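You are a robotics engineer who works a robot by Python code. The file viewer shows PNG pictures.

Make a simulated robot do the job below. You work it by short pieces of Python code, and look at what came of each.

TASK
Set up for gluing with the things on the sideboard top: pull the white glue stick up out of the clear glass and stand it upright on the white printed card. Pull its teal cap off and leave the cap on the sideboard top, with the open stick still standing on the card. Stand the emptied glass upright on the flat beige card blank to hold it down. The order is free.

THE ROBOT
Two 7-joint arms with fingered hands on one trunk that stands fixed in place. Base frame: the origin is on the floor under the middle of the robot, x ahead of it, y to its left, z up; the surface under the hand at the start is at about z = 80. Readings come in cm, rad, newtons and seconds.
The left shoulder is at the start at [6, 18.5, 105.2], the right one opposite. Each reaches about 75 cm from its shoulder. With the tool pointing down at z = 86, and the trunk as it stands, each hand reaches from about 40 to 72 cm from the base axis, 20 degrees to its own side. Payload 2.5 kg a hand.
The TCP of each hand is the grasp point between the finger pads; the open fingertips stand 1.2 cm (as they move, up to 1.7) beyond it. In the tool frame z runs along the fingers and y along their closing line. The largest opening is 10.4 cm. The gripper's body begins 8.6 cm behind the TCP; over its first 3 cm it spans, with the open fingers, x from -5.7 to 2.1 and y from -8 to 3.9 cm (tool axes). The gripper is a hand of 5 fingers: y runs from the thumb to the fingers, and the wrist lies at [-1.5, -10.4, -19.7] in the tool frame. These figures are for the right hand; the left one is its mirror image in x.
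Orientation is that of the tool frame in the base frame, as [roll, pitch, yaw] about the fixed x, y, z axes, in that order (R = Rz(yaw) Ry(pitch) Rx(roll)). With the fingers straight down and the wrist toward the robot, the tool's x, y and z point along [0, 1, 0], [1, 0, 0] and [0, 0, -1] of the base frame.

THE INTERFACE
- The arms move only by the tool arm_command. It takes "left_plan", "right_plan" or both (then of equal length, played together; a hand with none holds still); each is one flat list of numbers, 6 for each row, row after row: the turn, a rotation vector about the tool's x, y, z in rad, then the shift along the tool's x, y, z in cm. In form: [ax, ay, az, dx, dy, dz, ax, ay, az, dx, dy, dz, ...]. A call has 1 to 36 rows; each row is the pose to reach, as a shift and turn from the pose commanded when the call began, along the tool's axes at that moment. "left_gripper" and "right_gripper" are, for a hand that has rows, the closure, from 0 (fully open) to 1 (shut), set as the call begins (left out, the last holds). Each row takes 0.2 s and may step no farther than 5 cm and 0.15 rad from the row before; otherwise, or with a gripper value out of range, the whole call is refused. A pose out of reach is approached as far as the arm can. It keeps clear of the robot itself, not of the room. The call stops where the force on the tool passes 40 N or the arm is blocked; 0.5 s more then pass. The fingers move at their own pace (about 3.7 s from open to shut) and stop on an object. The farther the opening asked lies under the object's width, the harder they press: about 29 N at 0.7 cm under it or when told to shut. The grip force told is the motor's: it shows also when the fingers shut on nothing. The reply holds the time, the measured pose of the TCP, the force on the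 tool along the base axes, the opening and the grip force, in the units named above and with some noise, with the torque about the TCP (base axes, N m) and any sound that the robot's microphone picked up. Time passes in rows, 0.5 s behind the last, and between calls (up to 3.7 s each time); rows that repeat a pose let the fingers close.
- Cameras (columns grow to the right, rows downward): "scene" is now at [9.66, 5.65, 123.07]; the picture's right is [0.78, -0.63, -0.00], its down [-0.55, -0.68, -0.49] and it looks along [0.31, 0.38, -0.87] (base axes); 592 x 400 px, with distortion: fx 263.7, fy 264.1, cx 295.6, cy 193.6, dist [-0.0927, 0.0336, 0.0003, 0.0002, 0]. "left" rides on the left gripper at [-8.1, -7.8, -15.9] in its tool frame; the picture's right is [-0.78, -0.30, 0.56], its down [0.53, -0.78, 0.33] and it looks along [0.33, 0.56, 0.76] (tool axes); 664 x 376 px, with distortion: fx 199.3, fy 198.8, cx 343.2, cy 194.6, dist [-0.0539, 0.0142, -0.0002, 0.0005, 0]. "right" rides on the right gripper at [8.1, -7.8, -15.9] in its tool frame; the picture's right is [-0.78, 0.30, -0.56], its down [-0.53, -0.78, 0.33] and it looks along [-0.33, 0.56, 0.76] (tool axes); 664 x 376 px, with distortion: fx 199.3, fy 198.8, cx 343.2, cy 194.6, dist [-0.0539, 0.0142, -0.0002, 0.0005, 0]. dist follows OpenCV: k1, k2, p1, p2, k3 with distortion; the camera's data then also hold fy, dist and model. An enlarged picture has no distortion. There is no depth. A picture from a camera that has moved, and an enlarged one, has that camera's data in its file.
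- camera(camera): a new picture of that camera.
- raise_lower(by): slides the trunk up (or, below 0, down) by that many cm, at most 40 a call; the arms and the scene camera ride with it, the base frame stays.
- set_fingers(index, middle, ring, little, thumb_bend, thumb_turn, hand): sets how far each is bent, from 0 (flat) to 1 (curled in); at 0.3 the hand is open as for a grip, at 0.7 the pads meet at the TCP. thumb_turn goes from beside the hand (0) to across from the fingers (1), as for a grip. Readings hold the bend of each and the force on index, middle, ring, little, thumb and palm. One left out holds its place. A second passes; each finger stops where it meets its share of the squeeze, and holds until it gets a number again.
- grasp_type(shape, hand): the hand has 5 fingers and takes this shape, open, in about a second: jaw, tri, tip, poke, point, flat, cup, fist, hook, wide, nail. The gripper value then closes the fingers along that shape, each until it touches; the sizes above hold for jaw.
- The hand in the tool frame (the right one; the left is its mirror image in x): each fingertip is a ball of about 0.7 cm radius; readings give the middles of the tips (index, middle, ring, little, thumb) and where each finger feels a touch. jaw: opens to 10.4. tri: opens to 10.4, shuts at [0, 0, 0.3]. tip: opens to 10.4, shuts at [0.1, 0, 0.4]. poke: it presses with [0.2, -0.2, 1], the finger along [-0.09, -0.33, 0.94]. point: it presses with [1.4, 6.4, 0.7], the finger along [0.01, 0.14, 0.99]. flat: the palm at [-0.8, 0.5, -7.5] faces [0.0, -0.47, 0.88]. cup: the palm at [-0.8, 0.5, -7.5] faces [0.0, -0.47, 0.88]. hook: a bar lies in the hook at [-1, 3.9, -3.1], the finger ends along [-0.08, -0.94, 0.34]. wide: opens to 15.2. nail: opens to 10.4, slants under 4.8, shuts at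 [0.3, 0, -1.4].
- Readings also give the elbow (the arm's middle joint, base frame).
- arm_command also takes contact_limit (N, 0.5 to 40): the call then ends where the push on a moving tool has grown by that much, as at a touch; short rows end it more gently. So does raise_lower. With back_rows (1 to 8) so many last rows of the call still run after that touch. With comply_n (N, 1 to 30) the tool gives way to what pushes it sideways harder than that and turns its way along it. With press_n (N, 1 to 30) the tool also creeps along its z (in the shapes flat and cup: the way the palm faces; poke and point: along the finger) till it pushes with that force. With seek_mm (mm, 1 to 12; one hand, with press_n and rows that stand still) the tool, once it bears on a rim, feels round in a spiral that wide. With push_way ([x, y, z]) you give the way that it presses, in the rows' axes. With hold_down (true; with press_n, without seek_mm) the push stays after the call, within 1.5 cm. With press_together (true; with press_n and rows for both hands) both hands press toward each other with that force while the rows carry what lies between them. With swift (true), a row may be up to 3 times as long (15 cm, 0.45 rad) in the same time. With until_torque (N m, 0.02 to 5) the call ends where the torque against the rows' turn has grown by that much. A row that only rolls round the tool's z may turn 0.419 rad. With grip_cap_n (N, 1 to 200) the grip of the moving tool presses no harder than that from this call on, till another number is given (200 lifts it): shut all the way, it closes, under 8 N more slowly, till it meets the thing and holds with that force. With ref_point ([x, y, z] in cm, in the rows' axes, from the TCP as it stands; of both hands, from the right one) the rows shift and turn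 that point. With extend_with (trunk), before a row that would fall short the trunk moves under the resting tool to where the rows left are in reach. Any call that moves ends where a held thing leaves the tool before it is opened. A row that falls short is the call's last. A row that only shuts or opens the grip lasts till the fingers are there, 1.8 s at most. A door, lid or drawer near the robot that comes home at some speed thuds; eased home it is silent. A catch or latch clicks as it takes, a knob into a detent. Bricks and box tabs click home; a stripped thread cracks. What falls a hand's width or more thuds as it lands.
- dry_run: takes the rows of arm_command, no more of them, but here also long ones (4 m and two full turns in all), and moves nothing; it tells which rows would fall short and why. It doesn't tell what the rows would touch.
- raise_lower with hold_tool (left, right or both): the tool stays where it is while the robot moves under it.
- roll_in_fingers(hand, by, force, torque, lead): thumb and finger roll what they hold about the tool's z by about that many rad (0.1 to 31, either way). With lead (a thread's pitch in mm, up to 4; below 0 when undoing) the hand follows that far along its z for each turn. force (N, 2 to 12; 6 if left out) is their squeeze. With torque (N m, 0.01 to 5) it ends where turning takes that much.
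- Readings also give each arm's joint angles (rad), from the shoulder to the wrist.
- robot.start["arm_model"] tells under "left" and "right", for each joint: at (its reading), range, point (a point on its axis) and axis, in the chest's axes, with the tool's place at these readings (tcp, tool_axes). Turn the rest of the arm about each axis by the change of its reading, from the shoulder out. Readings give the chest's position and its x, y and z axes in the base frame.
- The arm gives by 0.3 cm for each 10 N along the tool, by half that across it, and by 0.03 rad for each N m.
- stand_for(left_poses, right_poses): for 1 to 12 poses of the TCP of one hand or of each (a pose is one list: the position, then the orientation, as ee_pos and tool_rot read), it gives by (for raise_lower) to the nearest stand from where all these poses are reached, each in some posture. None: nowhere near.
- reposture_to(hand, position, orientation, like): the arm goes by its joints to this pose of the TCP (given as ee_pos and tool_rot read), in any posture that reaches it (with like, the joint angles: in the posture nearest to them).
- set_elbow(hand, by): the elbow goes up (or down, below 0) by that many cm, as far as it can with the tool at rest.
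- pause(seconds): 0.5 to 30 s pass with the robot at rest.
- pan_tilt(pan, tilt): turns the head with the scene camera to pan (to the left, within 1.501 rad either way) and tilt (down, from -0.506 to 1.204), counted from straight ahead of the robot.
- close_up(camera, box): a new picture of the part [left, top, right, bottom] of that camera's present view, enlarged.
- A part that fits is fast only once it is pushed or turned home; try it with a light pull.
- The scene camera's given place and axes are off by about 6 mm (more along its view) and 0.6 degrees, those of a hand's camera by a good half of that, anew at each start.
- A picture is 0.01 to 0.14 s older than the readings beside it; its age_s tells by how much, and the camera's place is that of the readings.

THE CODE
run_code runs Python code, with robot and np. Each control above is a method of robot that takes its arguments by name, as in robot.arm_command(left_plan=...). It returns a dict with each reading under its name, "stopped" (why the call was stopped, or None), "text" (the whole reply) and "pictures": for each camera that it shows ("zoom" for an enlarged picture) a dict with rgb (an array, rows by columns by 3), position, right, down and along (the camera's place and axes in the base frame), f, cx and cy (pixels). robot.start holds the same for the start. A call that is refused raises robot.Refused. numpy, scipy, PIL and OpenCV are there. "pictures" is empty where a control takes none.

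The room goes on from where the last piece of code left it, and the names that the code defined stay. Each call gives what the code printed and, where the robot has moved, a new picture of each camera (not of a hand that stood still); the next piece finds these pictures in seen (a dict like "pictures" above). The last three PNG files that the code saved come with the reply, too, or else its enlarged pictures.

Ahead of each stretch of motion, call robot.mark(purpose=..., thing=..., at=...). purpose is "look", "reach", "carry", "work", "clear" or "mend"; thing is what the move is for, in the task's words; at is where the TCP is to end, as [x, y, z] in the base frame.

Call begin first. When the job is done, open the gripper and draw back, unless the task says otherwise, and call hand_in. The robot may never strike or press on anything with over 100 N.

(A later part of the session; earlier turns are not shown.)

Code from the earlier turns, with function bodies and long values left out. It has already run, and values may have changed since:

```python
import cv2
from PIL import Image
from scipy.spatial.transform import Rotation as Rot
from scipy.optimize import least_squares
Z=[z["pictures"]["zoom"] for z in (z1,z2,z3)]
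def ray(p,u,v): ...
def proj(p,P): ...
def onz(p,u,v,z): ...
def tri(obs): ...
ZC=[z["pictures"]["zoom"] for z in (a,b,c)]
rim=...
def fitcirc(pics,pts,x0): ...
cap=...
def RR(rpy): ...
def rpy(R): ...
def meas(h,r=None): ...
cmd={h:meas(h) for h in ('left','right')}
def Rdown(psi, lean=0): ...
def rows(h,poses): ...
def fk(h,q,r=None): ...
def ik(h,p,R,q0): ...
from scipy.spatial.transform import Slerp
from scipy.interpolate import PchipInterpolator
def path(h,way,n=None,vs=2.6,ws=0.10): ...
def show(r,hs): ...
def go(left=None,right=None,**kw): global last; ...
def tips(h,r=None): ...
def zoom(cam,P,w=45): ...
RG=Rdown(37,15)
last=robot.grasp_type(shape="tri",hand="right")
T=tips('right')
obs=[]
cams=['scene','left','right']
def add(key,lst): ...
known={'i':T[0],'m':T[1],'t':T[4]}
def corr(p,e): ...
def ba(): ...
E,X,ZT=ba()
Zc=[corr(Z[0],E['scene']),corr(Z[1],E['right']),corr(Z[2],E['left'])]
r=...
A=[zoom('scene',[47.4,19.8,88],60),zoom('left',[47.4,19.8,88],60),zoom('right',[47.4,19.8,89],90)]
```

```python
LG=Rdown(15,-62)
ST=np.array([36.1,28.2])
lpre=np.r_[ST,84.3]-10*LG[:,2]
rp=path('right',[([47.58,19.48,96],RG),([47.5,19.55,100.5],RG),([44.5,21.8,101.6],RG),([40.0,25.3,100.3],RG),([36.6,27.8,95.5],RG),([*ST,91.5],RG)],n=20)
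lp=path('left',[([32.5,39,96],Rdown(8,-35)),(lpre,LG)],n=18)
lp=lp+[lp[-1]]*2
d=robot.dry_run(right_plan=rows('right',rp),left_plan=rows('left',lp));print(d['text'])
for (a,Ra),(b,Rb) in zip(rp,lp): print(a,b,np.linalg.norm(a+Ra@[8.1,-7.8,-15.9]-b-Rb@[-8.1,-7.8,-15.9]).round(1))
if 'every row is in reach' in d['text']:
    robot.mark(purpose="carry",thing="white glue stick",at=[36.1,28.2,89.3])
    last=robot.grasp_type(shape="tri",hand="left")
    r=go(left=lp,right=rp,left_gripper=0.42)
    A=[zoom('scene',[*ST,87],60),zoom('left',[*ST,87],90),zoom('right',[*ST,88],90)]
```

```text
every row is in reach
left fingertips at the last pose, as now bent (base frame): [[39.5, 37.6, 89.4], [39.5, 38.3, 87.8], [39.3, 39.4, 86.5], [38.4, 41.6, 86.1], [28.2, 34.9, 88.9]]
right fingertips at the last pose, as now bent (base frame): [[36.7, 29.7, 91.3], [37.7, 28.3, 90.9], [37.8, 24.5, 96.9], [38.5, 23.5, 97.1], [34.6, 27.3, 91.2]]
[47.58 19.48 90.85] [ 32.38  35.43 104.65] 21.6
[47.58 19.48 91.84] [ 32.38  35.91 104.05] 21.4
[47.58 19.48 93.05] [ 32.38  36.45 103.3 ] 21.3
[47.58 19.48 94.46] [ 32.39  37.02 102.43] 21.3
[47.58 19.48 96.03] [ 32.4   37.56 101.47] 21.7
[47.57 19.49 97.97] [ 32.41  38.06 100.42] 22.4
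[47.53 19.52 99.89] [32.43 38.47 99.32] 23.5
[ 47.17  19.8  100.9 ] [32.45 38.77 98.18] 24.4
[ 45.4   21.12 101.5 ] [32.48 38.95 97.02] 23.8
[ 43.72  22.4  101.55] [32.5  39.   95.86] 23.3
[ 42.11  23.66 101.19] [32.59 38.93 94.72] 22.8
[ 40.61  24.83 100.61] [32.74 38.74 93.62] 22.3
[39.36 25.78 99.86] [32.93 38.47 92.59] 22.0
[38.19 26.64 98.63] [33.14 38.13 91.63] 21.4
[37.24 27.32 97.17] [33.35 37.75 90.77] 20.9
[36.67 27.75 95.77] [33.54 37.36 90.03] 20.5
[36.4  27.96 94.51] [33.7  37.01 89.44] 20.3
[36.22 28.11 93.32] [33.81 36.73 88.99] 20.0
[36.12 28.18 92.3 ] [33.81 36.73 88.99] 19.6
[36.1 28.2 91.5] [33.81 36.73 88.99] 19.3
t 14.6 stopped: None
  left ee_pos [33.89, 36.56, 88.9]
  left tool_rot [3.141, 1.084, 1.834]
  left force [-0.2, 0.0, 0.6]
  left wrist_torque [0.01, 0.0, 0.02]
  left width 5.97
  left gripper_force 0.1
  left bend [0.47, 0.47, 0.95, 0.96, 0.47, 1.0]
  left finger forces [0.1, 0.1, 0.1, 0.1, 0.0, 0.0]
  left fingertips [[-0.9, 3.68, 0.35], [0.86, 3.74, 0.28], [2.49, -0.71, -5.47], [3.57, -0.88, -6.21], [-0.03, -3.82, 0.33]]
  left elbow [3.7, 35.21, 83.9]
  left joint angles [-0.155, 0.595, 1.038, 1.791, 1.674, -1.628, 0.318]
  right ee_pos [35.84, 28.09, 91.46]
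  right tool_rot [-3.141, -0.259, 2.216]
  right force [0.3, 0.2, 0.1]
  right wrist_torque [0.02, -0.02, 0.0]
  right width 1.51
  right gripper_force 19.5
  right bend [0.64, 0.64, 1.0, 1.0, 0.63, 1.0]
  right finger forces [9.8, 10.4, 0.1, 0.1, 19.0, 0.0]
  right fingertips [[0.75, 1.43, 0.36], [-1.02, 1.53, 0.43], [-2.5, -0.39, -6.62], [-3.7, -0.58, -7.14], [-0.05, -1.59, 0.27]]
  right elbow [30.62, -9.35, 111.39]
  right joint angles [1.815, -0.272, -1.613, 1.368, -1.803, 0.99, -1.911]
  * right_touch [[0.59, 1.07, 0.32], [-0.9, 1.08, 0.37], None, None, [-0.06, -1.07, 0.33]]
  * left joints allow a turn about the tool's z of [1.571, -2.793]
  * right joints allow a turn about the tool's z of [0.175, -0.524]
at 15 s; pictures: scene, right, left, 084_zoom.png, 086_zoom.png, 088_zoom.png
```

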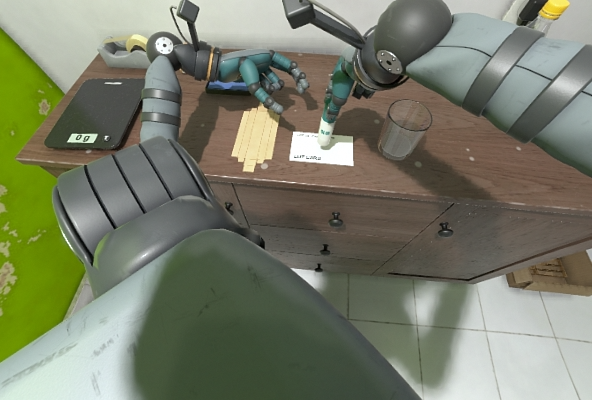

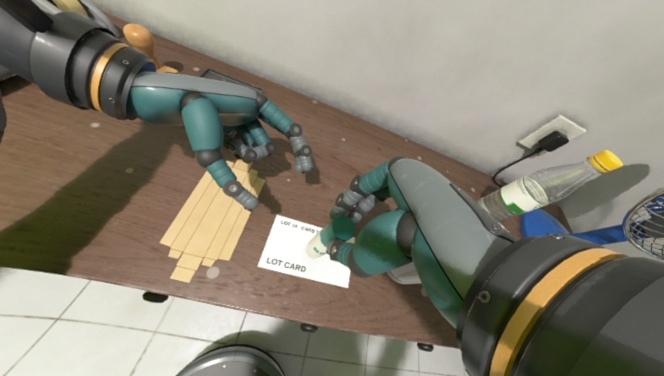

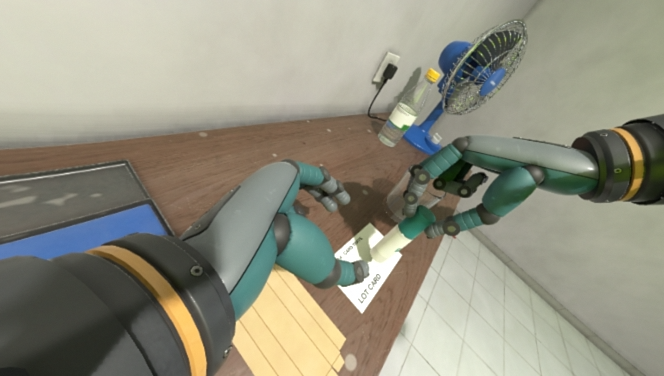

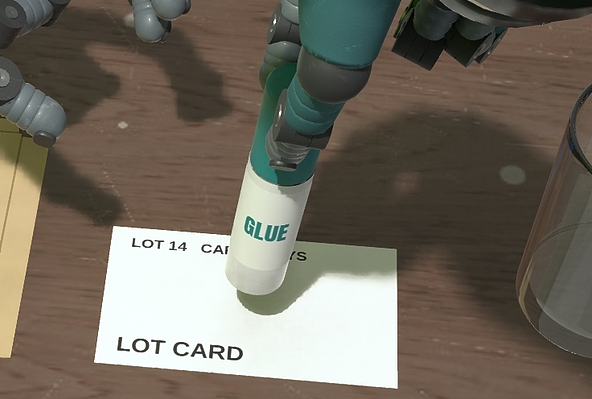

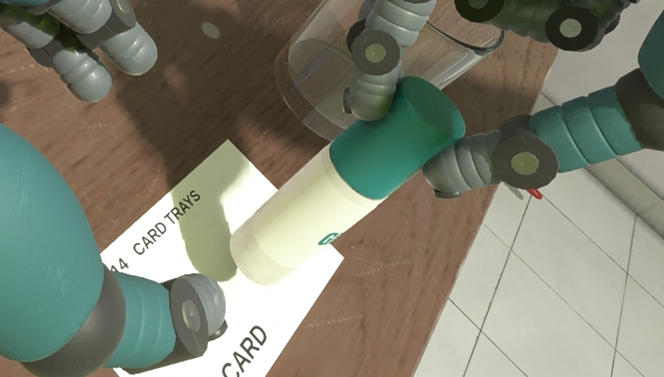

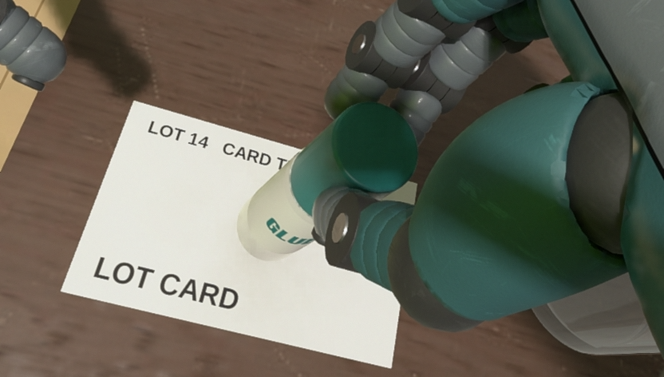

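```python
add('c0',[('right',A[2],134,100.5)]);add('c3',[('right',A[2],61,291)]);add('c2',[('right',A[2],391.5,368.5),('left',A[1],343.5,258.5)]);add('c1',[('left',A[1],228.5,139.5)])
TL=tips('left');known.update(li=TL[0],lm=TL[1],lt=TL[4])
add('li',[('left',A[1],89,80)]);add('lm',[('left',A[1],137,55)]);add('lt',[('scene',A[0],46,123),('right',A[2],41,58),('left',A[1],199,303)])
E,X,ZT=ba()
def cor3(A): return [corr(p,E[c]) for p,c in zip(A,cams)]
Ac=cor3(A)
def fitstick(Ac,rings,x0,rad):
    def res(x):
        b=x[:3];ax=np.array([x[3],x[4],1]);ax/=np.linalg.norm(ax);out=[]
        for k,(h,pts) in enumerate(zip([0,*x[5:]],rings)):
            c=b+h*ax
            for p,ps in zip(Ac,pts):
                for u,v in ps:
                    o,d=ray(p,u,v);Pn=o+d*((c-o)@ax)/(d@ax);out.append(np.linalg.norm(Pn-c)-rad[k])
        return out
    r=least_squares(res,x0);return r.x,np.std(r.fun)
rings=[[[(225,272),(232,287),(252,295),(272,291),(283,279)],[(230,243),(234,260),(247,276),(262,284),(277,282)],[(237,228),(243,249),(262,260),(280,258)]],
[[(251,163),(260,178),(280,185),(300,184),(313,173)],[(330,147),(334,167),(350,187),(370,198),(386,196)],[(296,158),(290,180),(297,205),(312,218)]],
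[[],[(402,80),(420,77),(447,93),(464,120),(462,140)],[(333,145),(345,113),(375,101),(405,115),(418,150),(407,182),(380,193),(348,180)]]]
xs,e=fitstick(Ac,rings,[36,28,82,0,0,6.5,10],[1.2,1.2,1.2]);print(xs,np.degrees(xs[3:5]),e)
def circ(c,r,ax=(0,0,1)):
    ax=np.array(ax,float);ax/=np.linalg.norm(ax);u=np.cross(ax,[0,1,0]);u/=np.linalg.norm(u);v=np.cross(ax,u);t=np.linspace(0,2*np.pi,40)[:,None]
    return np.array(c)+r*(np.cos(t)*u+np.sin(t)*v)
def over(Ac,curves):
    for i,p in enumerate(Ac):
        im=np.ascontiguousarray(p['rgb']).copy()
        for c in curves: cv2.polylines(im,[np.round(proj(p,c)).astype(np.int32)],False,(255,0,0),1)
        Image.fromarray(im).save(f'ov{i}.png')
ax=np.r_[xs[3:5],1];ax/=np.linalg.norm(ax)
over(Ac,[circ(xs[:3]+h*ax,1.2,ax) for h in (0,xs[5],xs[6])])
```

```text
cost 179.96670827497834 table 80.04768361181884
{'scene': (array([0.3 , 0.15, 0.18]), array([-0.34,  0.2 ,  0.12])), 'left': (array([-0.09, -0.03, -0.6 ]), array([ 0.24,  0.02, -0.09])), 'right': (array([0.12, 0.06, 0.02]), array([-0.16, -0.04,  0.37]))}
{'A': array([50.36, 26.69, 80.04]), 'B': array([48.24, 13.51, 80.05]), 'c0': array([33.91, 35.88, 80.05]), 'c1': array([42.93, 26.88, 80.06]), 'c2': array([37.55, 21.5 , 80.04]), 'c3': array([28.54, 30.48, 80.05]), 'cap': array([47.66, 19.47, 91.04]), 'i': array([49.12, 22.13, 94.88]), 'li': array([37.26, 37.5 , 88.9 ]), 'lm': array([37.76, 37.  , 88.69]), 'lt': array([30.27, 35.27, 88.8 ]), 'm': array([50.08, 20.82, 94.51]), 't': array([44.86, 18.03, 94.68])}
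[35.43 28.44 82.61  0.05 -0.04  6.2   9.72] [ 3.02 -2.49] 0.06490126443931657
at 15 s; pictures: ov0.png, ov1.png, ov2.png
```

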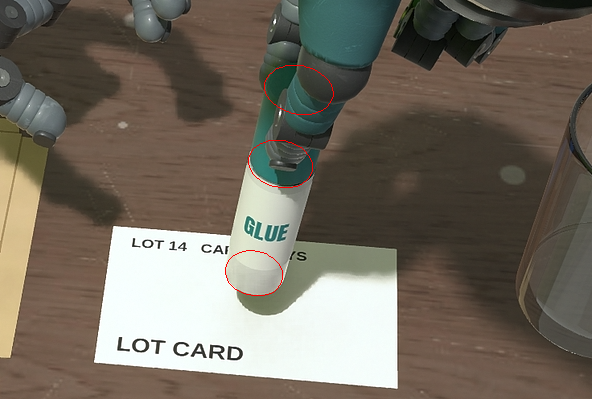

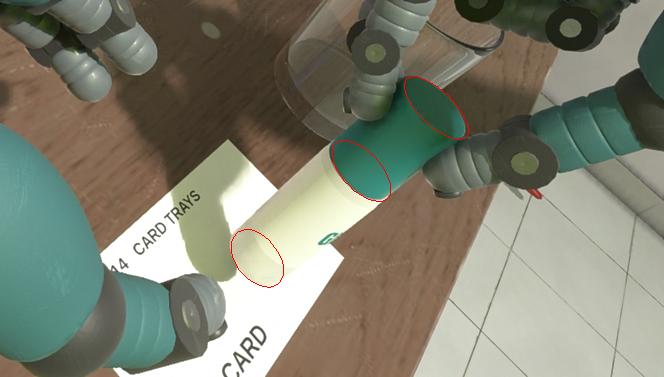

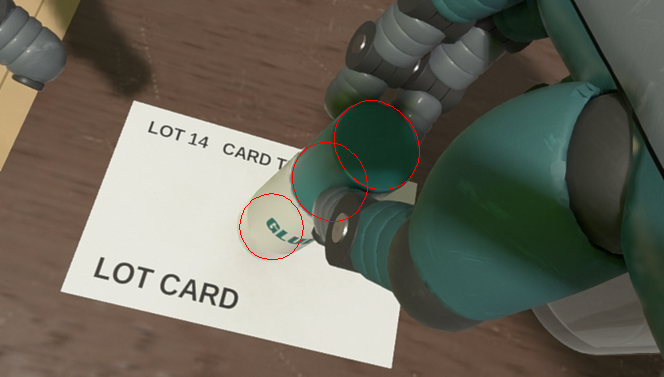

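```python
known['li'],known['lm']=known['lm'],known['li']
E,X,ZT=ba();Ac=cor3(A)
for rad in ([1.2,1.2,1.2],[1.15,1.2,1.17]):
    xs,e=fitstick(Ac,rings,[36,28,82,0,0,6.5,10],rad);print(xs,np.degrees(xs[3:5]),e)
```

```text
cost 12.667021469601234 table 80.04179628467024
{'scene': (array([0.3 , 0.17, 0.14]), array([-0.35,  0.19,  0.12])), 'left': (array([-0.07, -0.05, -0.69]), array([ 0.22, -0.03, -0.09])), 'right': (array([ 0.12,  0.07, -0.01]), array([-0.16, -0.01,  0.36]))}
{'A': array([50.36, 26.69, 80.04]), 'B': array([48.24, 13.49, 80.04]), 'c0': array([33.9 , 35.88, 80.04]), 'c1': array([42.93, 26.88, 80.05]), 'c2': array([37.54, 21.48, 80.04]), 'c3': array([28.52, 30.47, 80.04]), 'cap': array([47.65, 19.45, 91.07]), 'i': array([49.12, 22.12, 94.88]), 'li': array([37.46, 37.71, 88.  ]), 'lm': array([37.6 , 36.78, 89.52]), 'lt': array([30.26, 35.26, 88.8 ]), 'm': array([50.08, 20.81, 94.51]), 't': array([44.86, 18.02, 94.69])}
[35.42 28.43 82.6   0.05 -0.04  6.22  9.75] [ 2.97 -2.51] 0.06325294735791222
[35.4  28.42 82.54  0.05 -0.04  6.28  9.83] [ 3.03 -2.37] 0.07086914032768855
at 15 s; pictures: none, as the robot has not moved
```

```python
ax=np.array([np.radians(3.0),np.radians(-2.45),1]);ax/=np.linalg.norm(ax)
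Rfix=Rot.from_rotvec(np.cross(ax,[0,0,1])).as_matrix()
RG2=Rot.from_euler('z',4,degrees=True).as_matrix()@Rfix@RG
ST=np.array([36.5,27.8])
rp=path('right',[([*ST,89.9],RG2)],n=4)+[(np.r_[ST,z],RG2) for z in np.arange(89.7,88.3,-0.15)]
d=robot.dry_run(right_plan=rows('right',rp+[(np.r_[ST,95],RG2)]));print(d['text'])
if 'every row is in reach' in d['text']:
    robot.mark(purpose="carry",thing="white glue stick",at=[36.5,27.8,89.0])
    r=go(right=rp,contact_limit=2.5)
    A=[zoom('scene',[*ST,85],60),zoom('left',[*ST,85],90),zoom('right',[*ST,86],90)]
```

```text
every row is in reach
right fingertips at the last pose, as now bent (base frame): [[37.0, 29.4, 94.8], [38.1, 28.0, 94.5], [38.5, 24.6, 101.0], [39.1, 23.5, 101.3], [35.2, 26.6, 94.7]]
t 17.8 stopped: stopped in row 13 (right hand): the force on the tool changed by as much as was asked; the commanded pose now lies on the row's line, as far along as the tool got
  right ee_pos [36.47, 27.65, 88.99]
  right tool_rot [3.124, -0.199, 2.285]
  right force [0.2, -0.8, 1.4]
  right wrist_torque [0.03, 0.01, 0.02]
  right width 1.43
  right gripper_force 19.8
  right bend [0.65, 0.64, 1.0, 1.0, 0.63, 1.0]
  right finger forces [10.4, 11.9, 0.0, 0.0, 19.8, 0.0]
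  right fingertips [[0.89, 1.49, 0.44], [-0.99, 1.49, 0.42], [-2.5, -0.39, -6.62], [-3.7, -0.58, -7.14], [-0.05, -1.59, 0.27]]
  right elbow [31.4, -9.47, 109.05]
  right joint angles [1.728, -0.276, -1.618, 1.367, -1.897, 0.998, -1.993]
  * right_touch [[0.69, 0.98, 0.32], [-0.71, 1.11, 0.54], None, None, [-0.11, -1.15, 0.29]]
  * right joints allow a turn about the tool's z of [0.175, -0.524]
  * stopped in row 13 (right hand) the force on the tool changed by as much as was asked; the commanded pose now lies on the row's line, as far along as the tool got
at 18 s; pictures: scene, right, 093_zoom.png, 095_zoom.png, 097_zoom.png
```

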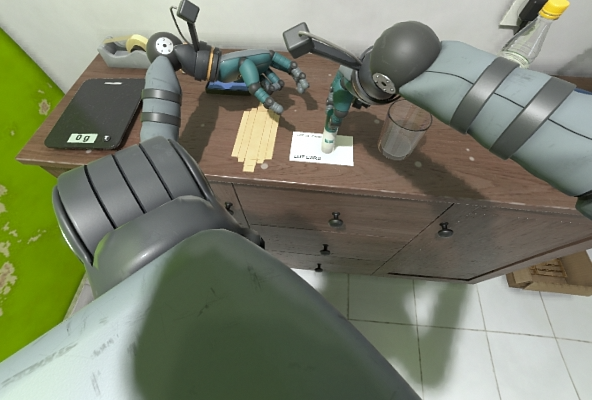

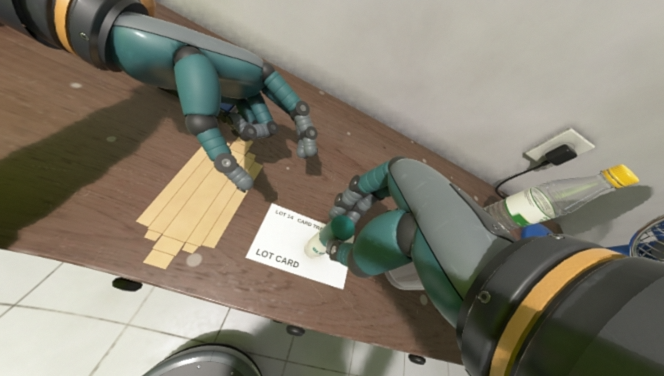

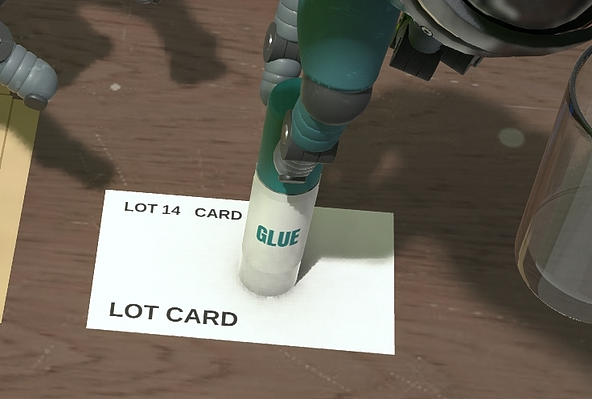

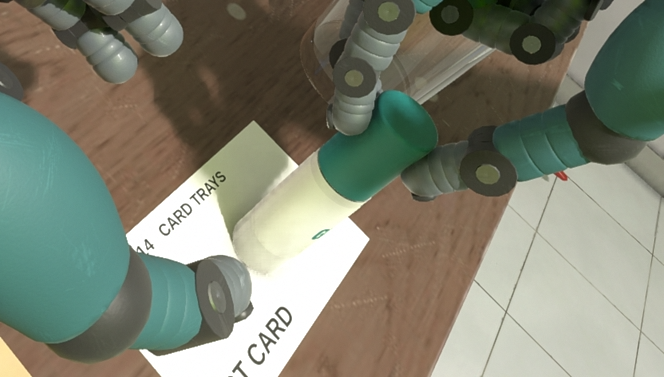

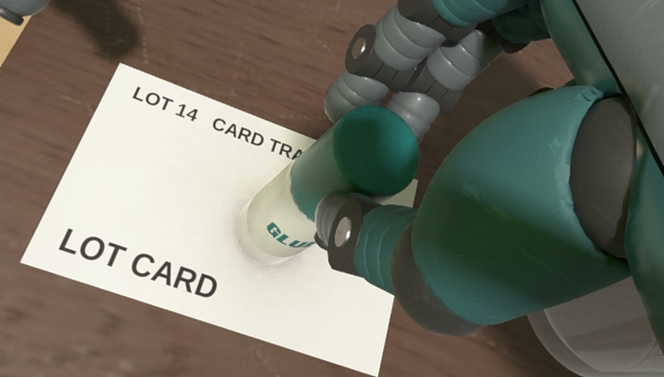

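```python
Ac=cor3(A)
rings=[[[(240,275),(247,289),(267,296),(286,292),(296,280)],[(232,236),(237,255),(250,270),(266,276)],[(238,228),(246,253),(266,265),(286,260)]],
[[(257,170),(265,187),(285,195),(306,194),(319,182)],[(318,153),(322,173),(338,193),(356,202),(371,199)],[(295,162),(290,185),(297,208),(312,221)]],
[[],[(379,95),(394,90),(420,104),(436,128),(436,148)],[(334,148),(346,117),(376,105),(406,119),(419,153),(408,185),(381,196),(349,183)]]]
xs,e=fitstick(Ac,rings,[36,28,80,0,0,6.5,10],[1.2,1.2,1.2]);print(xs,np.degrees(xs[3:5]),e)
ax=np.r_[xs[3:5],1];ax/=np.linalg.norm(ax)
print(xs[:3]+3.7*ax)
over(Ac,[circ(xs[:3]+h*ax,1.2,ax) for h in (0,xs[5],xs[6])])
```

```text
[36.31 27.83 79.99  0.01 -0.01  6.28  9.79] [ 0.42 -0.71] 0.07612968579770871
[36.34 27.79 83.69]
at 18 s; pictures: ov0.png, ov1.png, ov2.png
```

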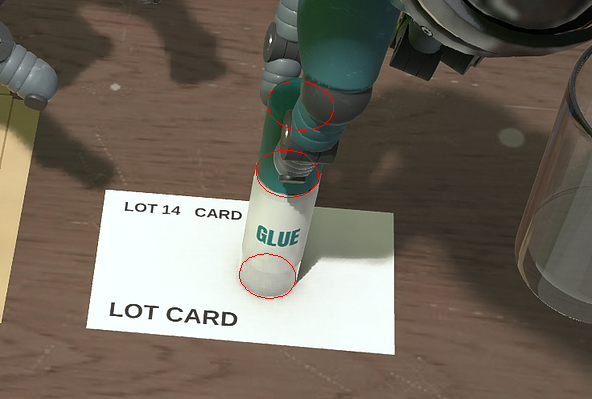

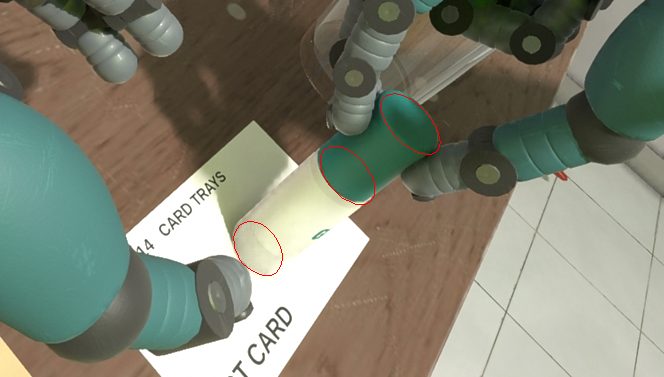

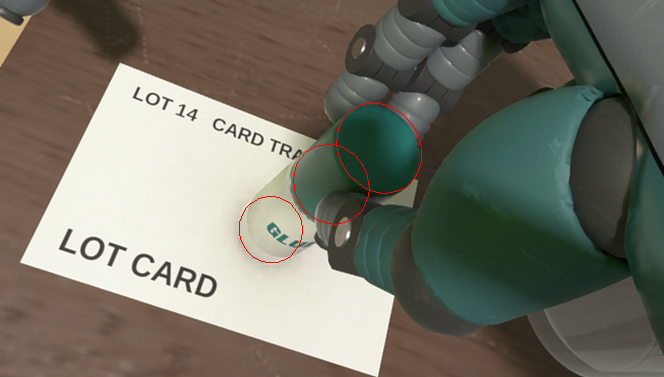

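```python
print(last['left_ee_pos'],cmd['left'][0])
lt=np.array([36.34,27.79,83.8])-0.37*LG[:,2]+[-0.03,0.08,0.03]
robot.mark(purpose="reach",thing="white glue stick",at=[float(v) for v in lt])
r=go(left=path('left',[(lt,LG)],n=9),left_gripper=0.55,contact_limit=8)
print(tips('left'))
A=[zoom('scene',[*ST,85],70),zoom('left',[*ST,85],90),zoom('right',[*ST,85],90)]
```

```text
[33.89, 36.56, 88.9] [33.81 36.73 88.99]
t 22.2 stopped: None
  left ee_pos [36.32, 28.05, 83.86]
  left tool_rot [3.139, 1.084, 1.83]
  left force [0.0, -0.6, -0.4]
  left wrist_torque [0.03, 0.0, 0.01]
  left width 4.67
  left gripper_force 0.1
  left bend [0.52, 0.52, 0.95, 0.96, 0.51, 1.0]
  left finger forces [0.1, 0.1, 0.0, 0.1, 0.1, 0.0]
  left fingertips [[-1.02, 2.98, 0.46], [0.87, 3.05, 0.33], [2.49, -0.71, -5.47], [3.57, -0.88, -6.21], [0.0, -3.11, 0.27]]
  left elbow [2.75, 29.07, 80.53]
  left joint angles [-0.192, 0.354, 0.829, 2.012, 1.491, -1.456, 0.321]
  * right_touch [[0.6, 1.16, 0.3], [-0.61, 1.14, 0.63], None, None, [-0.01, -1.17, 0.3]]
  * left joints allow a turn about the tool's z of [2.269, -2.967]
[[39.43 27.97 84.55]
 [39.24 28.95 82.94]
 [34.08 33.66 84.22]
 [33.62 34.74 83.61]
 [33.38 27.02 83.73]]
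at 22 s; pictures: scene, left, 101_zoom.png, 103_zoom.png, 105_zoom.png
```

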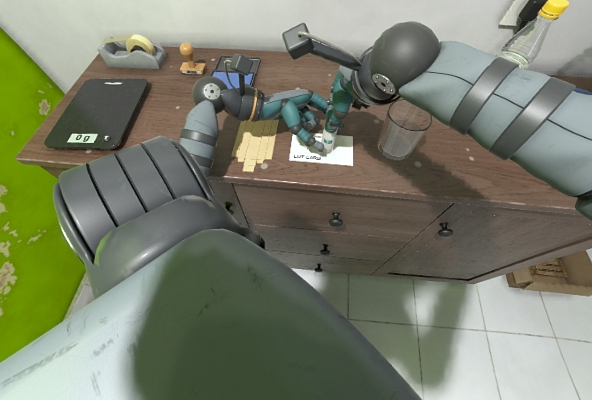

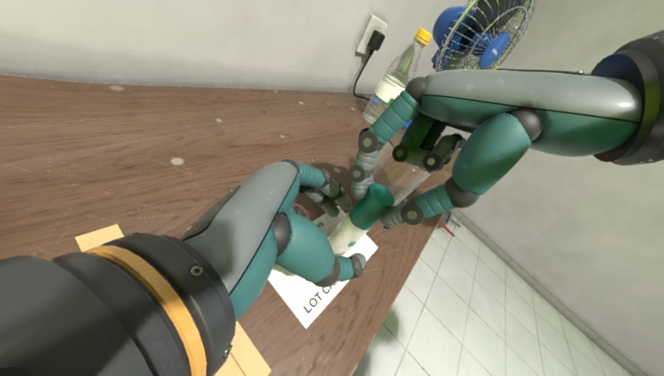

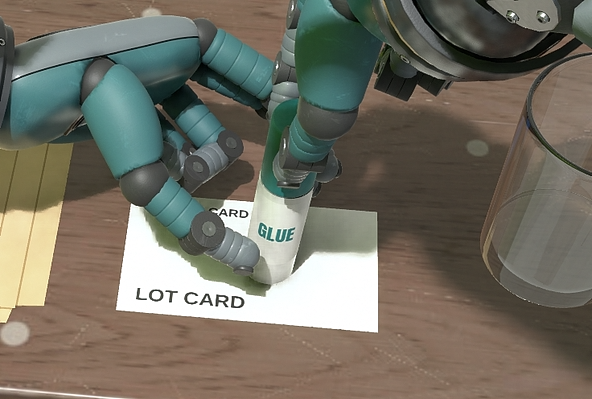

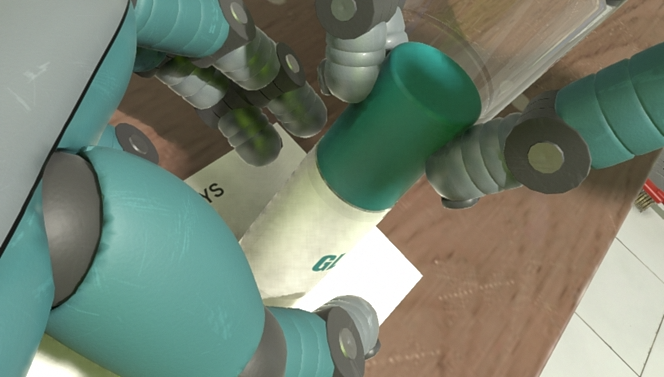

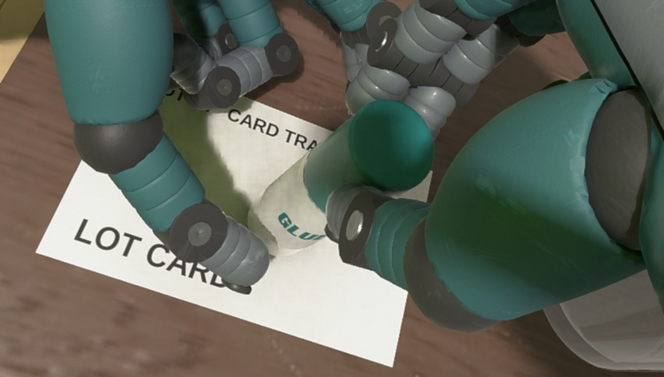

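```python
r=go(left=[cmd['left']]*2,left_gripper=1.0,grip_cap_n=22)
show(r,['right'])
print(tips('left'))
A=[zoom('scene',[*ST,85],70),zoom('left',[*ST,85],90),zoom('right',[*ST,85],90)]
```

```text
t 24.3 stopped: None
  left ee_pos [36.31, 28.08, 83.88]
  left tool_rot [3.139, 1.084, 1.83]
  left force [0.4, -0.1, -0.6]
  left wrist_torque [-0.02, 0.02, 0.02]
  left width 1.87
  left gripper_force 21.9
  left bend [0.64, 0.64, 1.0, 1.0, 0.61, 1.0]
  left finger forces [9.6, 8.9, 0.0, 0.1, 19.1, 0.0]
  left fingertips [[-0.9, 1.55, 0.32], [0.85, 1.46, 0.21], [2.56, -0.78, -6.27], [3.59, -0.74, -6.78], [-0.04, -1.78, 0.22]]
  left elbow [2.75, 29.07, 80.53]
  left joint angles [-0.192, 0.354, 0.831, 2.012, 1.491, -1.456, 0.321]
  * left_mean force [0.34, -0.03, 0.08]
  * left_touch [[-0.78, 1.11, 0.23], [0.89, 1.06, 0.48], None, None, [0.06, -1.37, 0.26]]
  * right_mean force [-0.25, -0.06, 1.21]
  * right_touch [[0.68, 0.99, 0.38], [-0.52, 1.1, 0.47], None, None, [-0.11, -1.21, 0.27]]
  * left joints allow a turn about the tool's z of [2.269, -2.967]
t 24.3 stopped: None
  right ee_pos [36.4, 27.74, 88.96]
  right tool_rot [3.125, -0.199, 2.284]
  right force [-0.3, 0.1, 2.0]
  right wrist_torque [0.0, 0.04, 0.01]
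  right width 1.56
  right gripper_force 19.3
  right bend [0.65, 0.64, 1.0, 1.0, 0.63, 1.0]
  right finger forces [9.6, 11.5, 0.1, 0.0, 18.9, 0.0]
  right fingertips [[0.9, 1.42, 0.31], [-0.94, 1.38, 0.42], [-2.5, -0.39, -6.62], [-3.7, -0.58, -7.14], [-0.1, -1.71, 0.32]]
  right elbow [31.4, -9.47, 109.05]
  right joint angles [1.728, -0.276, -1.62, 1.367, -1.897, 0.998, -1.993]
  * left_mean force [0.34, -0.03, 0.08]
  * left_touch [[-0.78, 1.11, 0.23], [0.89, 1.06, 0.48], None, None, [0.06, -1.37, 0.26]]
  * right_mean force [-0.25, -0.06, 1.21]
  * right_touch [[0.68, 0.99, 0.38], [-0.52, 1.1, 0.47], None, None, [-0.11, -1.21, 0.27]]
  * left joints allow a turn about the tool's z of [2.269, -2.967]
[[37.99 27.8  84.53]
 [37.67 28.66 83.03]
 [33.81 34.39 84.55]
 [33.61 35.3  83.88]
 [34.65 27.41 83.81]]
at 24 s; pictures: scene, left, 109_zoom.png, 111_zoom.png, 113_zoom.png
```

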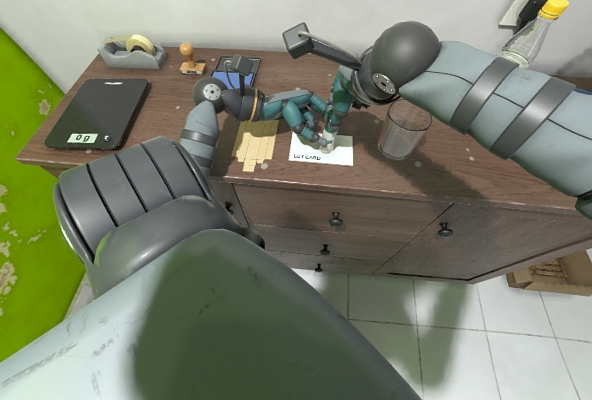

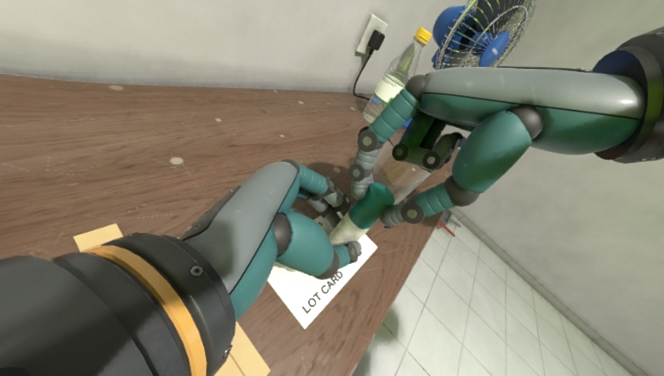

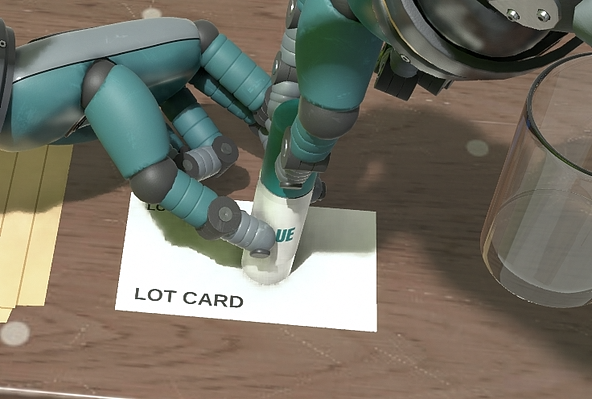

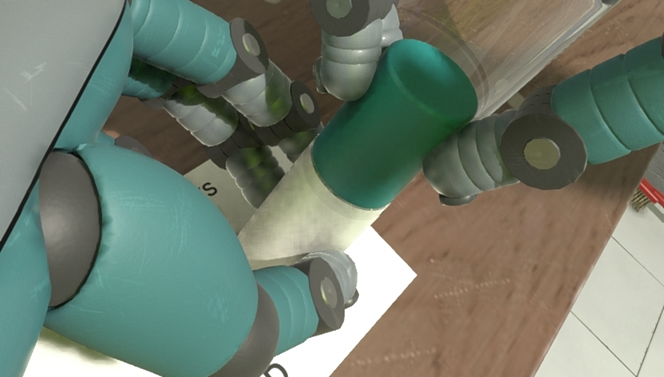

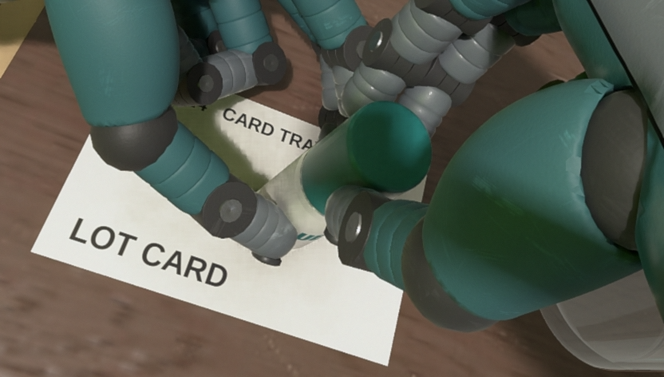

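```python
p0,R0=cmd['right']
robot.mark(purpose="work",thing="teal cap",at=[float(p0[0]),float(p0[1]),float(p0[2]+5)])
r=go(right=[(p0+[0,0,z],R0) for z in (0.1,0.25,0.45,0.65,0.85,1.1,1.35,1.6)])
show(r,['left'])
A=[zoom('scene',[*ST,85],70),zoom('left',[*ST,85],90),zoom('right',[*ST,85],90)]
```

```text
t 26.9 stopped: None
  right ee_pos [36.42, 27.72, 90.52]
  right tool_rot [3.124, -0.199, 2.285]
  right force [-0.2, 0.9, 2.1]
  right wrist_torque [0.01, 0.01, -0.01]
  right width 1.56
  right gripper_force 19.7
  right bend [0.65, 0.65, 1.0, 1.0, 0.63, 1.0]
  right finger forces [11.3, 11.4, 0.1, 0.0, 20.1, 0.0]
  right fingertips [[0.8, 1.44, 0.29], [-0.94, 1.38, 0.42], [-2.5, -0.39, -6.62], [-3.7, -0.58, -7.14], [0.04, -1.68, 0.24]]
  right elbow [30.76, -9.04, 110.08]
  right joint angles [1.756, -0.279, -1.588, 1.354, -1.864, 1.019, -2.012]
  * left_touch [[-0.93, 1.14, 0.36], [0.89, 1.15, 0.47], None, None, [-0.06, -1.41, 0.28]]
  * right_touch [[0.77, 1.06, 0.29], [-0.6, 0.99, 0.53], None, None, [-0.03, -1.23, 0.31]]
  * right joints allow a turn about the tool's z of [0.175, -0.524]
  * heard pop
t 26.9 stopped: None
  left ee_pos [36.3, 28.06, 83.86]
  left tool_rot [3.139, 1.084, 1.83]
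  left force [0.4, -0.1, -0.4]
  left wrist_torque [0.01, -0.01, -0.02]
  left width 1.84
  left gripper_force 22.3
  left bend [0.64, 0.65, 1.0, 1.0, 0.61, 1.0]
  left finger forces [9.6, 9.3, 0.0, 0.0, 19.4, 0.0]
  left fingertips [[-0.9, 1.55, 0.32], [0.85, 1.46, 0.21], [2.47, -0.51, -6.51], [3.62, -0.5, -6.94], [-0.05, -1.94, 0.14]]
  left elbow [2.75, 29.07, 80.53]
  left joint angles [-0.192, 0.353, 0.829, 2.012, 1.491, -1.456, 0.321]
  * left_touch [[-0.93, 1.14, 0.36], [0.89, 1.15, 0.47], None, None, [-0.06, -1.41, 0.28]]
  * right_touch [[0.77, 1.06, 0.29], [-0.6, 0.99, 0.53], None, None, [-0.03, -1.23, 0.31]]
  * right joints allow a turn about the tool's z of [0.175, -0.524]
  * heard pop
at 27 s; pictures: scene, right, 117_zoom.png, 119_zoom.png, 121_zoom.png
```

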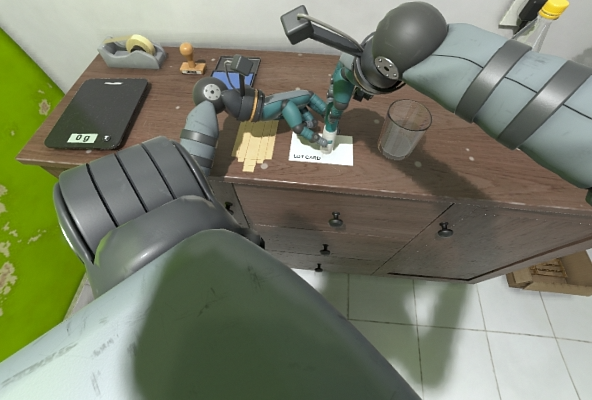

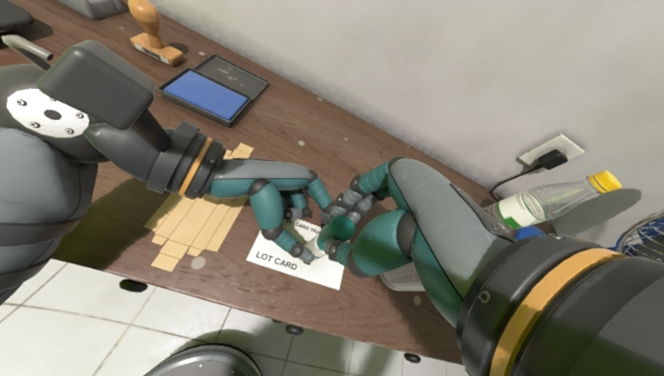

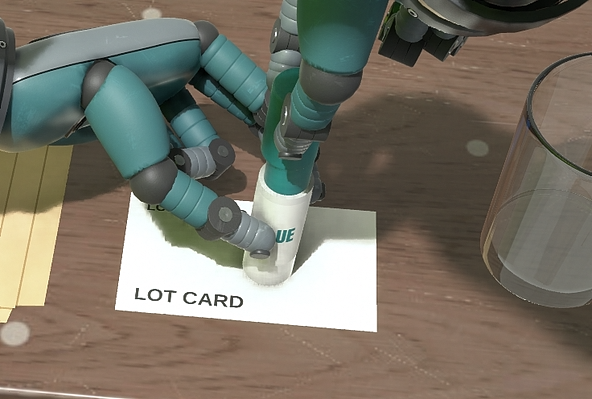

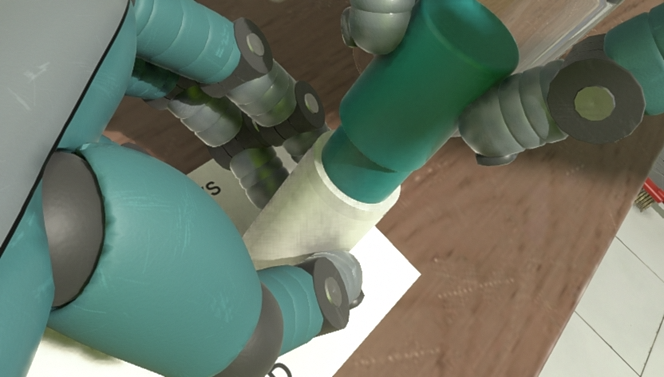

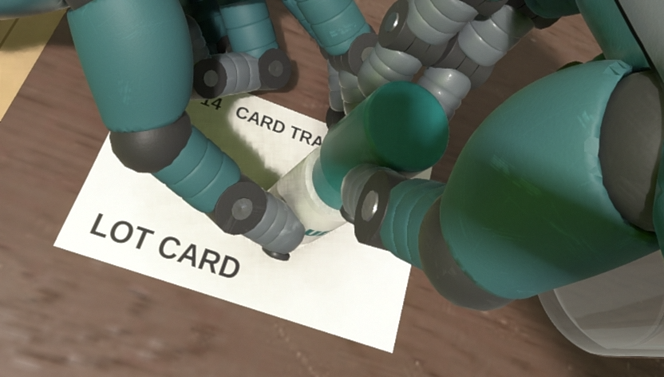

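```python
CP=np.array([55.5,10.5])
R1=Rot.from_euler('z',-12,degrees=True).as_matrix()@R0
rp=path('right',[(p0+[0,0,3.5],R0),(p0+[0,0,5.6],R0),([40.5,24,96],R0),([51,14.7,95],R1),([55.2,10.8,89],R1),([*CP,83.7],R1)],n=22)
d=robot.dry_run(right_plan=rows('right',rp));print(d['text'])
for a,_ in rp: print(a,end=' ')
if 'every row is in reach' in d['text']:
    robot.mark(purpose="carry",thing="teal cap",at=[55.5,10.5,82.7])
    r=go(right=rp)
    show(r,['left'])
    A=[zoom('scene',[*ST,85],70),zoom('left',[*ST,85],110),zoom('scene',[*CP,83],50)]
```

```text
every row is in reach
right fingertips at the last pose, as now bent (base frame): [[56.3, 12.0, 83.6], [57.1, 10.6, 83.2], [56.9, 7.1, 89.7], [57.3, 5.9, 90.0], [54.0, 9.9, 83.4]]
[36.47 27.65 91.4 ] [36.47 27.65 92.47] [36.47 27.65 93.93] [36.57 27.55 94.87] [37.56 26.66 95.47] [39.24 25.14 95.89] [40.86 23.68 96.  ] [42.42 22.29 95.97] [44.1  20.81 95.89] [45.83 19.29 95.76] [47.54 17.79 95.58] [49.15 16.36 95.36] [50.6  15.06 95.09] [51.92 13.86 94.55] [53.23 12.64 93.25] [54.32 11.63 91.58] [55.02 10.98 89.9 ] [55.26 10.74 88.43] [55.38 10.62 87.03] [55.46 10.54 85.72] [55.49 10.51 84.59] [55.5 10.5 83.7] t 32.4 stopped: None
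  right ee_pos [55.62, 10.67, 83.73]
  right tool_rot [3.123, -0.194, 2.08]
  right force [0.5, 0.9, -1.0]
  right wrist_torque [0.0, 0.02, 0.02]
  right width 1.52
  right gripper_force 19.2
  right bend [0.65, 0.65, 1.0, 1.0, 0.63, 1.0]
  right finger forces [9.7, 10.9, 0.0, 0.1, 18.8, 0.1]
  right fingertips [[0.86, 1.34, 0.34], [-0.94, 1.38, 0.42], [-2.5, -0.39, -6.62], [-3.7, -0.58, -7.14], [0.04, -1.68, 0.24]]
  right elbow [32.87, -19.53, 104.48]
  right joint angles [1.55, 0.12, -1.635, 1.126, -1.78, 0.84, -2.489]
  * left_touch [[-0.77, 1.08, 0.17], [0.81, 1.11, 0.55], None, None, [-0.09, -1.4, 0.33]]
  * right_touch [[0.71, 1.02, 0.33], [-0.73, 0.98, 0.47], None, None, [0.0, -1.14, 0.32]]
  * right joints allow a turn about the tool's z of [1.047, -0.175]
t 32.4 stopped: None
  left ee_pos [36.34, 28.07, 83.89]
  left tool_rot [3.139, 1.084, 1.83]
  left force [0.2, 0.4, 0.4]
  left wrist_torque [0.02, -0.03, 0.0]
  left width 1.79
  left gripper_force 21.8
  left bend [0.64, 0.64, 1.0, 1.0, 0.61, 1.0]
  left finger forces [10.8, 9.4, 0.1, 0.0, 20.0, 0.1]
  left fingertips [[-0.83, 1.55, 0.41], [0.95, 1.51, 0.45], [2.47, -0.51, -6.51], [3.62, -0.5, -6.94], [-0.11, -1.91, 0.3]]
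  left elbow [2.82, 29.57, 80.74]
  left joint angles [-0.192, 0.354, 0.833, 2.012, 1.492, -1.457, 0.321]
  * left_touch [[-0.77, 1.08, 0.17], [0.81, 1.11, 0.55], None, None, [-0.09, -1.4, 0.33]]
  * right_touch [[0.71, 1.02, 0.33], [-0.73, 0.98, 0.47], None, None, [0.0, -1.14, 0.32]]
  * right joints allow a turn about the tool's z of [1.047, -0.175]
at 32 s; pictures: scene, right, 126_zoom.png, 128_zoom.png, 130_zoom.png
```

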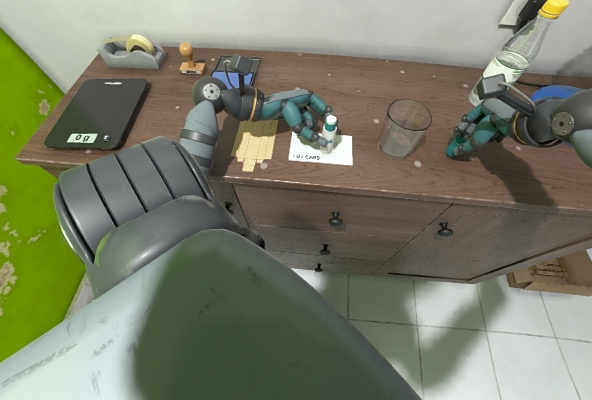

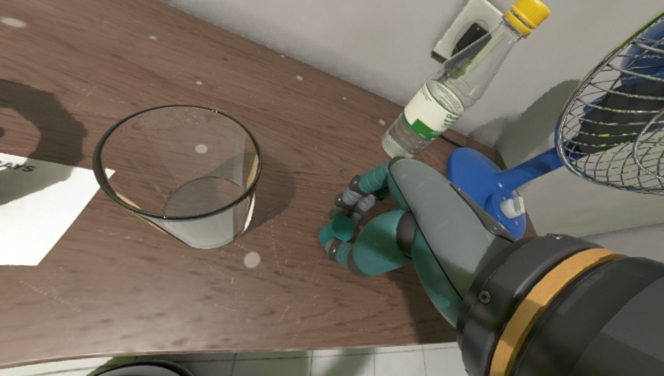

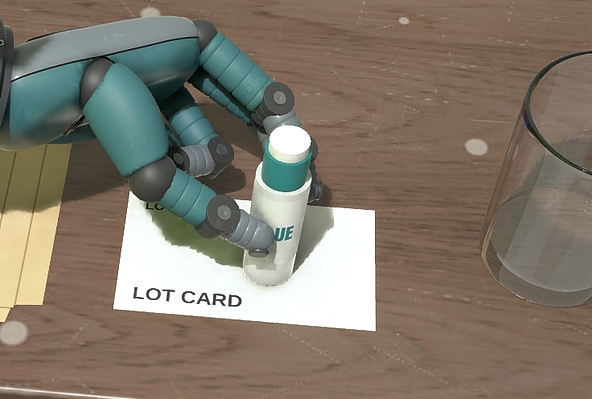

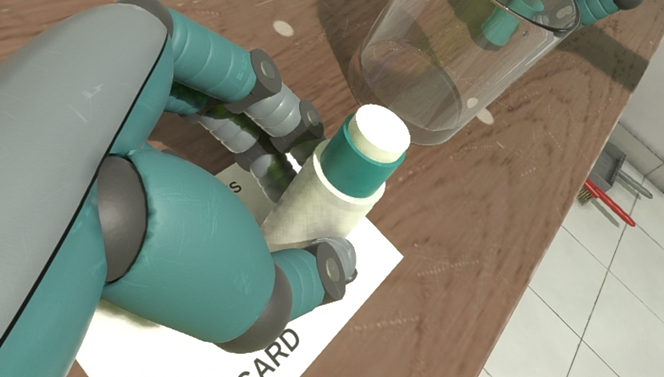

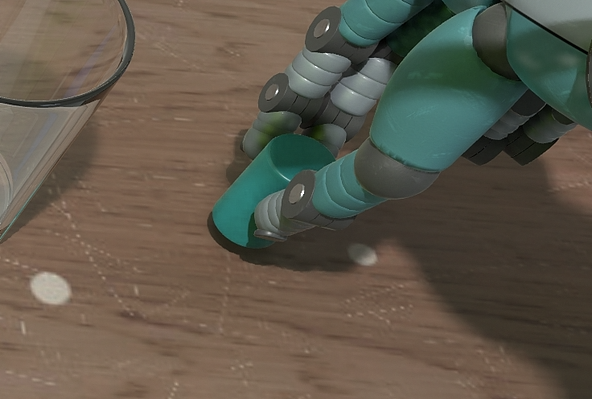

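```python
Bc=[corr(A[0],E['scene']),corr(A[1],E['left'])]
print('glue top',tri([(Bc[0],289,140),(Bc[1],383,129)]))
print('foot',onz(Bc[0],268,265,80.05))
zr=zoom('right',[*CP,83],60)
Cc=[corr(A[2],E['scene']),corr(zr,E['right'])]
p,_=meas('right')
over(Cc,[circ([p[0]-0.0,p[1]+0.0,p[2]+h],1.2) for h in (0.8,-2.7)])
```

```text
glue top (array([36.42, 27.93, 88.32]), [0.04, 0.04])
foot [36.21 27.78 80.05]
at 32 s; pictures: ov0.png, ov1.png
```

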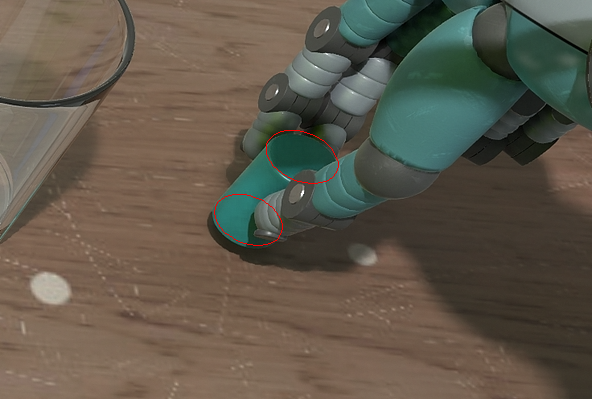

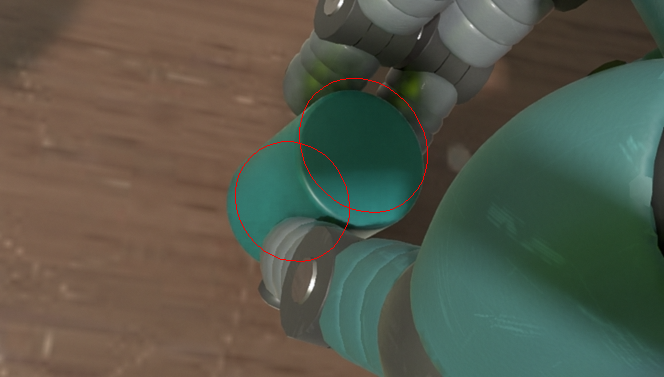

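```python
robot.mark(purpose="carry",thing="teal cap",at=[55.5,10.5,82.7])
r=go(right=[(np.r_[CP,z],R1) for z in (83.4,83.15,82.95,82.8,82.65,82.5,82.35,82.2)],contact_limit=2.5)
if r['stopped']:
    robot.mark(purpose="clear",thing="teal cap and open glue stick",at=[55.5,10.5,82.7])
    r=go(left=[cmd['left']]*2,right=[cmd['right']]*2,left_gripper=0.5,right_gripper=0.55)
A=[zoom('scene',[*ST,85],70),zoom('left',[*ST,85],110),zoom('scene',[*CP,83],50)]
```

```text
t 34.4 stopped: stopped in row 8 (right hand): the force on the tool changed by as much as was asked; the commanded pose now lies on the row's line, as far along as the tool got
  right ee_pos [55.56, 10.54, 82.79]
  right tool_rot [3.125, -0.194, 2.08]
  right force [0.6, -0.5, 0.8]
  right wrist_torque [0.01, -0.04, 0.01]
  right width 1.52
  right gripper_force 19.5
  right bend [0.65, 0.65, 1.0, 1.0, 0.63, 1.0]
  right finger forces [9.7, 11.3, 0.0, 0.1, 19.0, 0.0]
  right fingertips [[0.86, 1.34, 0.34], [-0.94, 1.38, 0.42], [-2.5, -0.39, -6.62], [-3.7, -0.58, -7.14], [0.04, -1.68, 0.24]]
  right elbow [33.07, -19.69, 104.17]
  right joint angles [1.532, 0.119, -1.644, 1.122, -1.794, 0.824, -2.484]
  * left_touch [[-0.76, 1.19, 0.25], [0.81, 1.14, 0.45], None, None, [0.04, -1.41, 0.32]]
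  * right_touch [[0.71, 1.04, 0.32], [-0.69, 1.08, 0.48], None, None, [-0.06, -1.27, 0.26]]
  * right joints allow a turn about the tool's z of [1.047, -0.175]
  * stopped in row 8 (right hand) the force on the tool changed by as much as was asked; the commanded pose now lies on the row's line, as far along as the tool got
t 36.4 stopped: None
  left ee_pos [36.34, 28.07, 83.9]
  left tool_rot [3.137, 1.087, 1.83]
  left force [0.4, 0.2, 0.1]
  left wrist_torque [0.01, -0.02, 0.0]
  left width 5.12
  left gripper_force 0.1
  left bend [0.5, 0.5, 0.95, 0.96, 0.5, 1.0]
  left finger forces [0.0, 0.0, 0.0, 0.0, 0.0, 0.1]
  left fingertips [[-0.85, 3.37, 0.32], [0.89, 3.28, 0.4], [2.54, -0.71, -5.66], [3.71, -0.76, -6.22], [0.0, -3.37, 0.25]]
  left elbow [2.82, 29.57, 80.74]
  left joint angles [-0.192, 0.354, 0.833, 2.012, 1.492, -1.457, 0.321]
  right ee_pos [55.57, 10.54, 82.78]
  right tool_rot [3.123, -0.194, 2.08]
  right force [-0.3, -0.5, -0.1]
  right wrist_torque [0.0, -0.02, 0.01]
  right width 4.62
  right gripper_force 0.1
  right bend [0.52, 0.52, 0.95, 0.97, 0.53, 1.0]
  right finger forces [0.1, 0.1, 0.0, 0.0, 0.0, 0.0]
  right fingertips [[0.91, 3.02, 0.35], [-0.97, 3.14, 0.41], [-2.42, -0.7, -5.55], [-3.77, -0.79, -6.22], [0.04, -3.09, 0.32]]
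  right elbow [33.07, -19.69, 104.17]
  right joint angles [1.532, 0.12, -1.644, 1.124, -1.794, 0.822, -2.482]
  * left_mean force [0.04, -0.22, 0.0]
  * right_mean force [-0.09, 0.05, 0.3]
  * left joints allow a turn about the tool's z of [2.269, -2.967]
  * right joints allow a turn about the tool's z of [1.047, -0.175]
at 36 s; pictures: scene, right, left, 137_zoom.png, 139_zoom.png, 141_zoom.png
```

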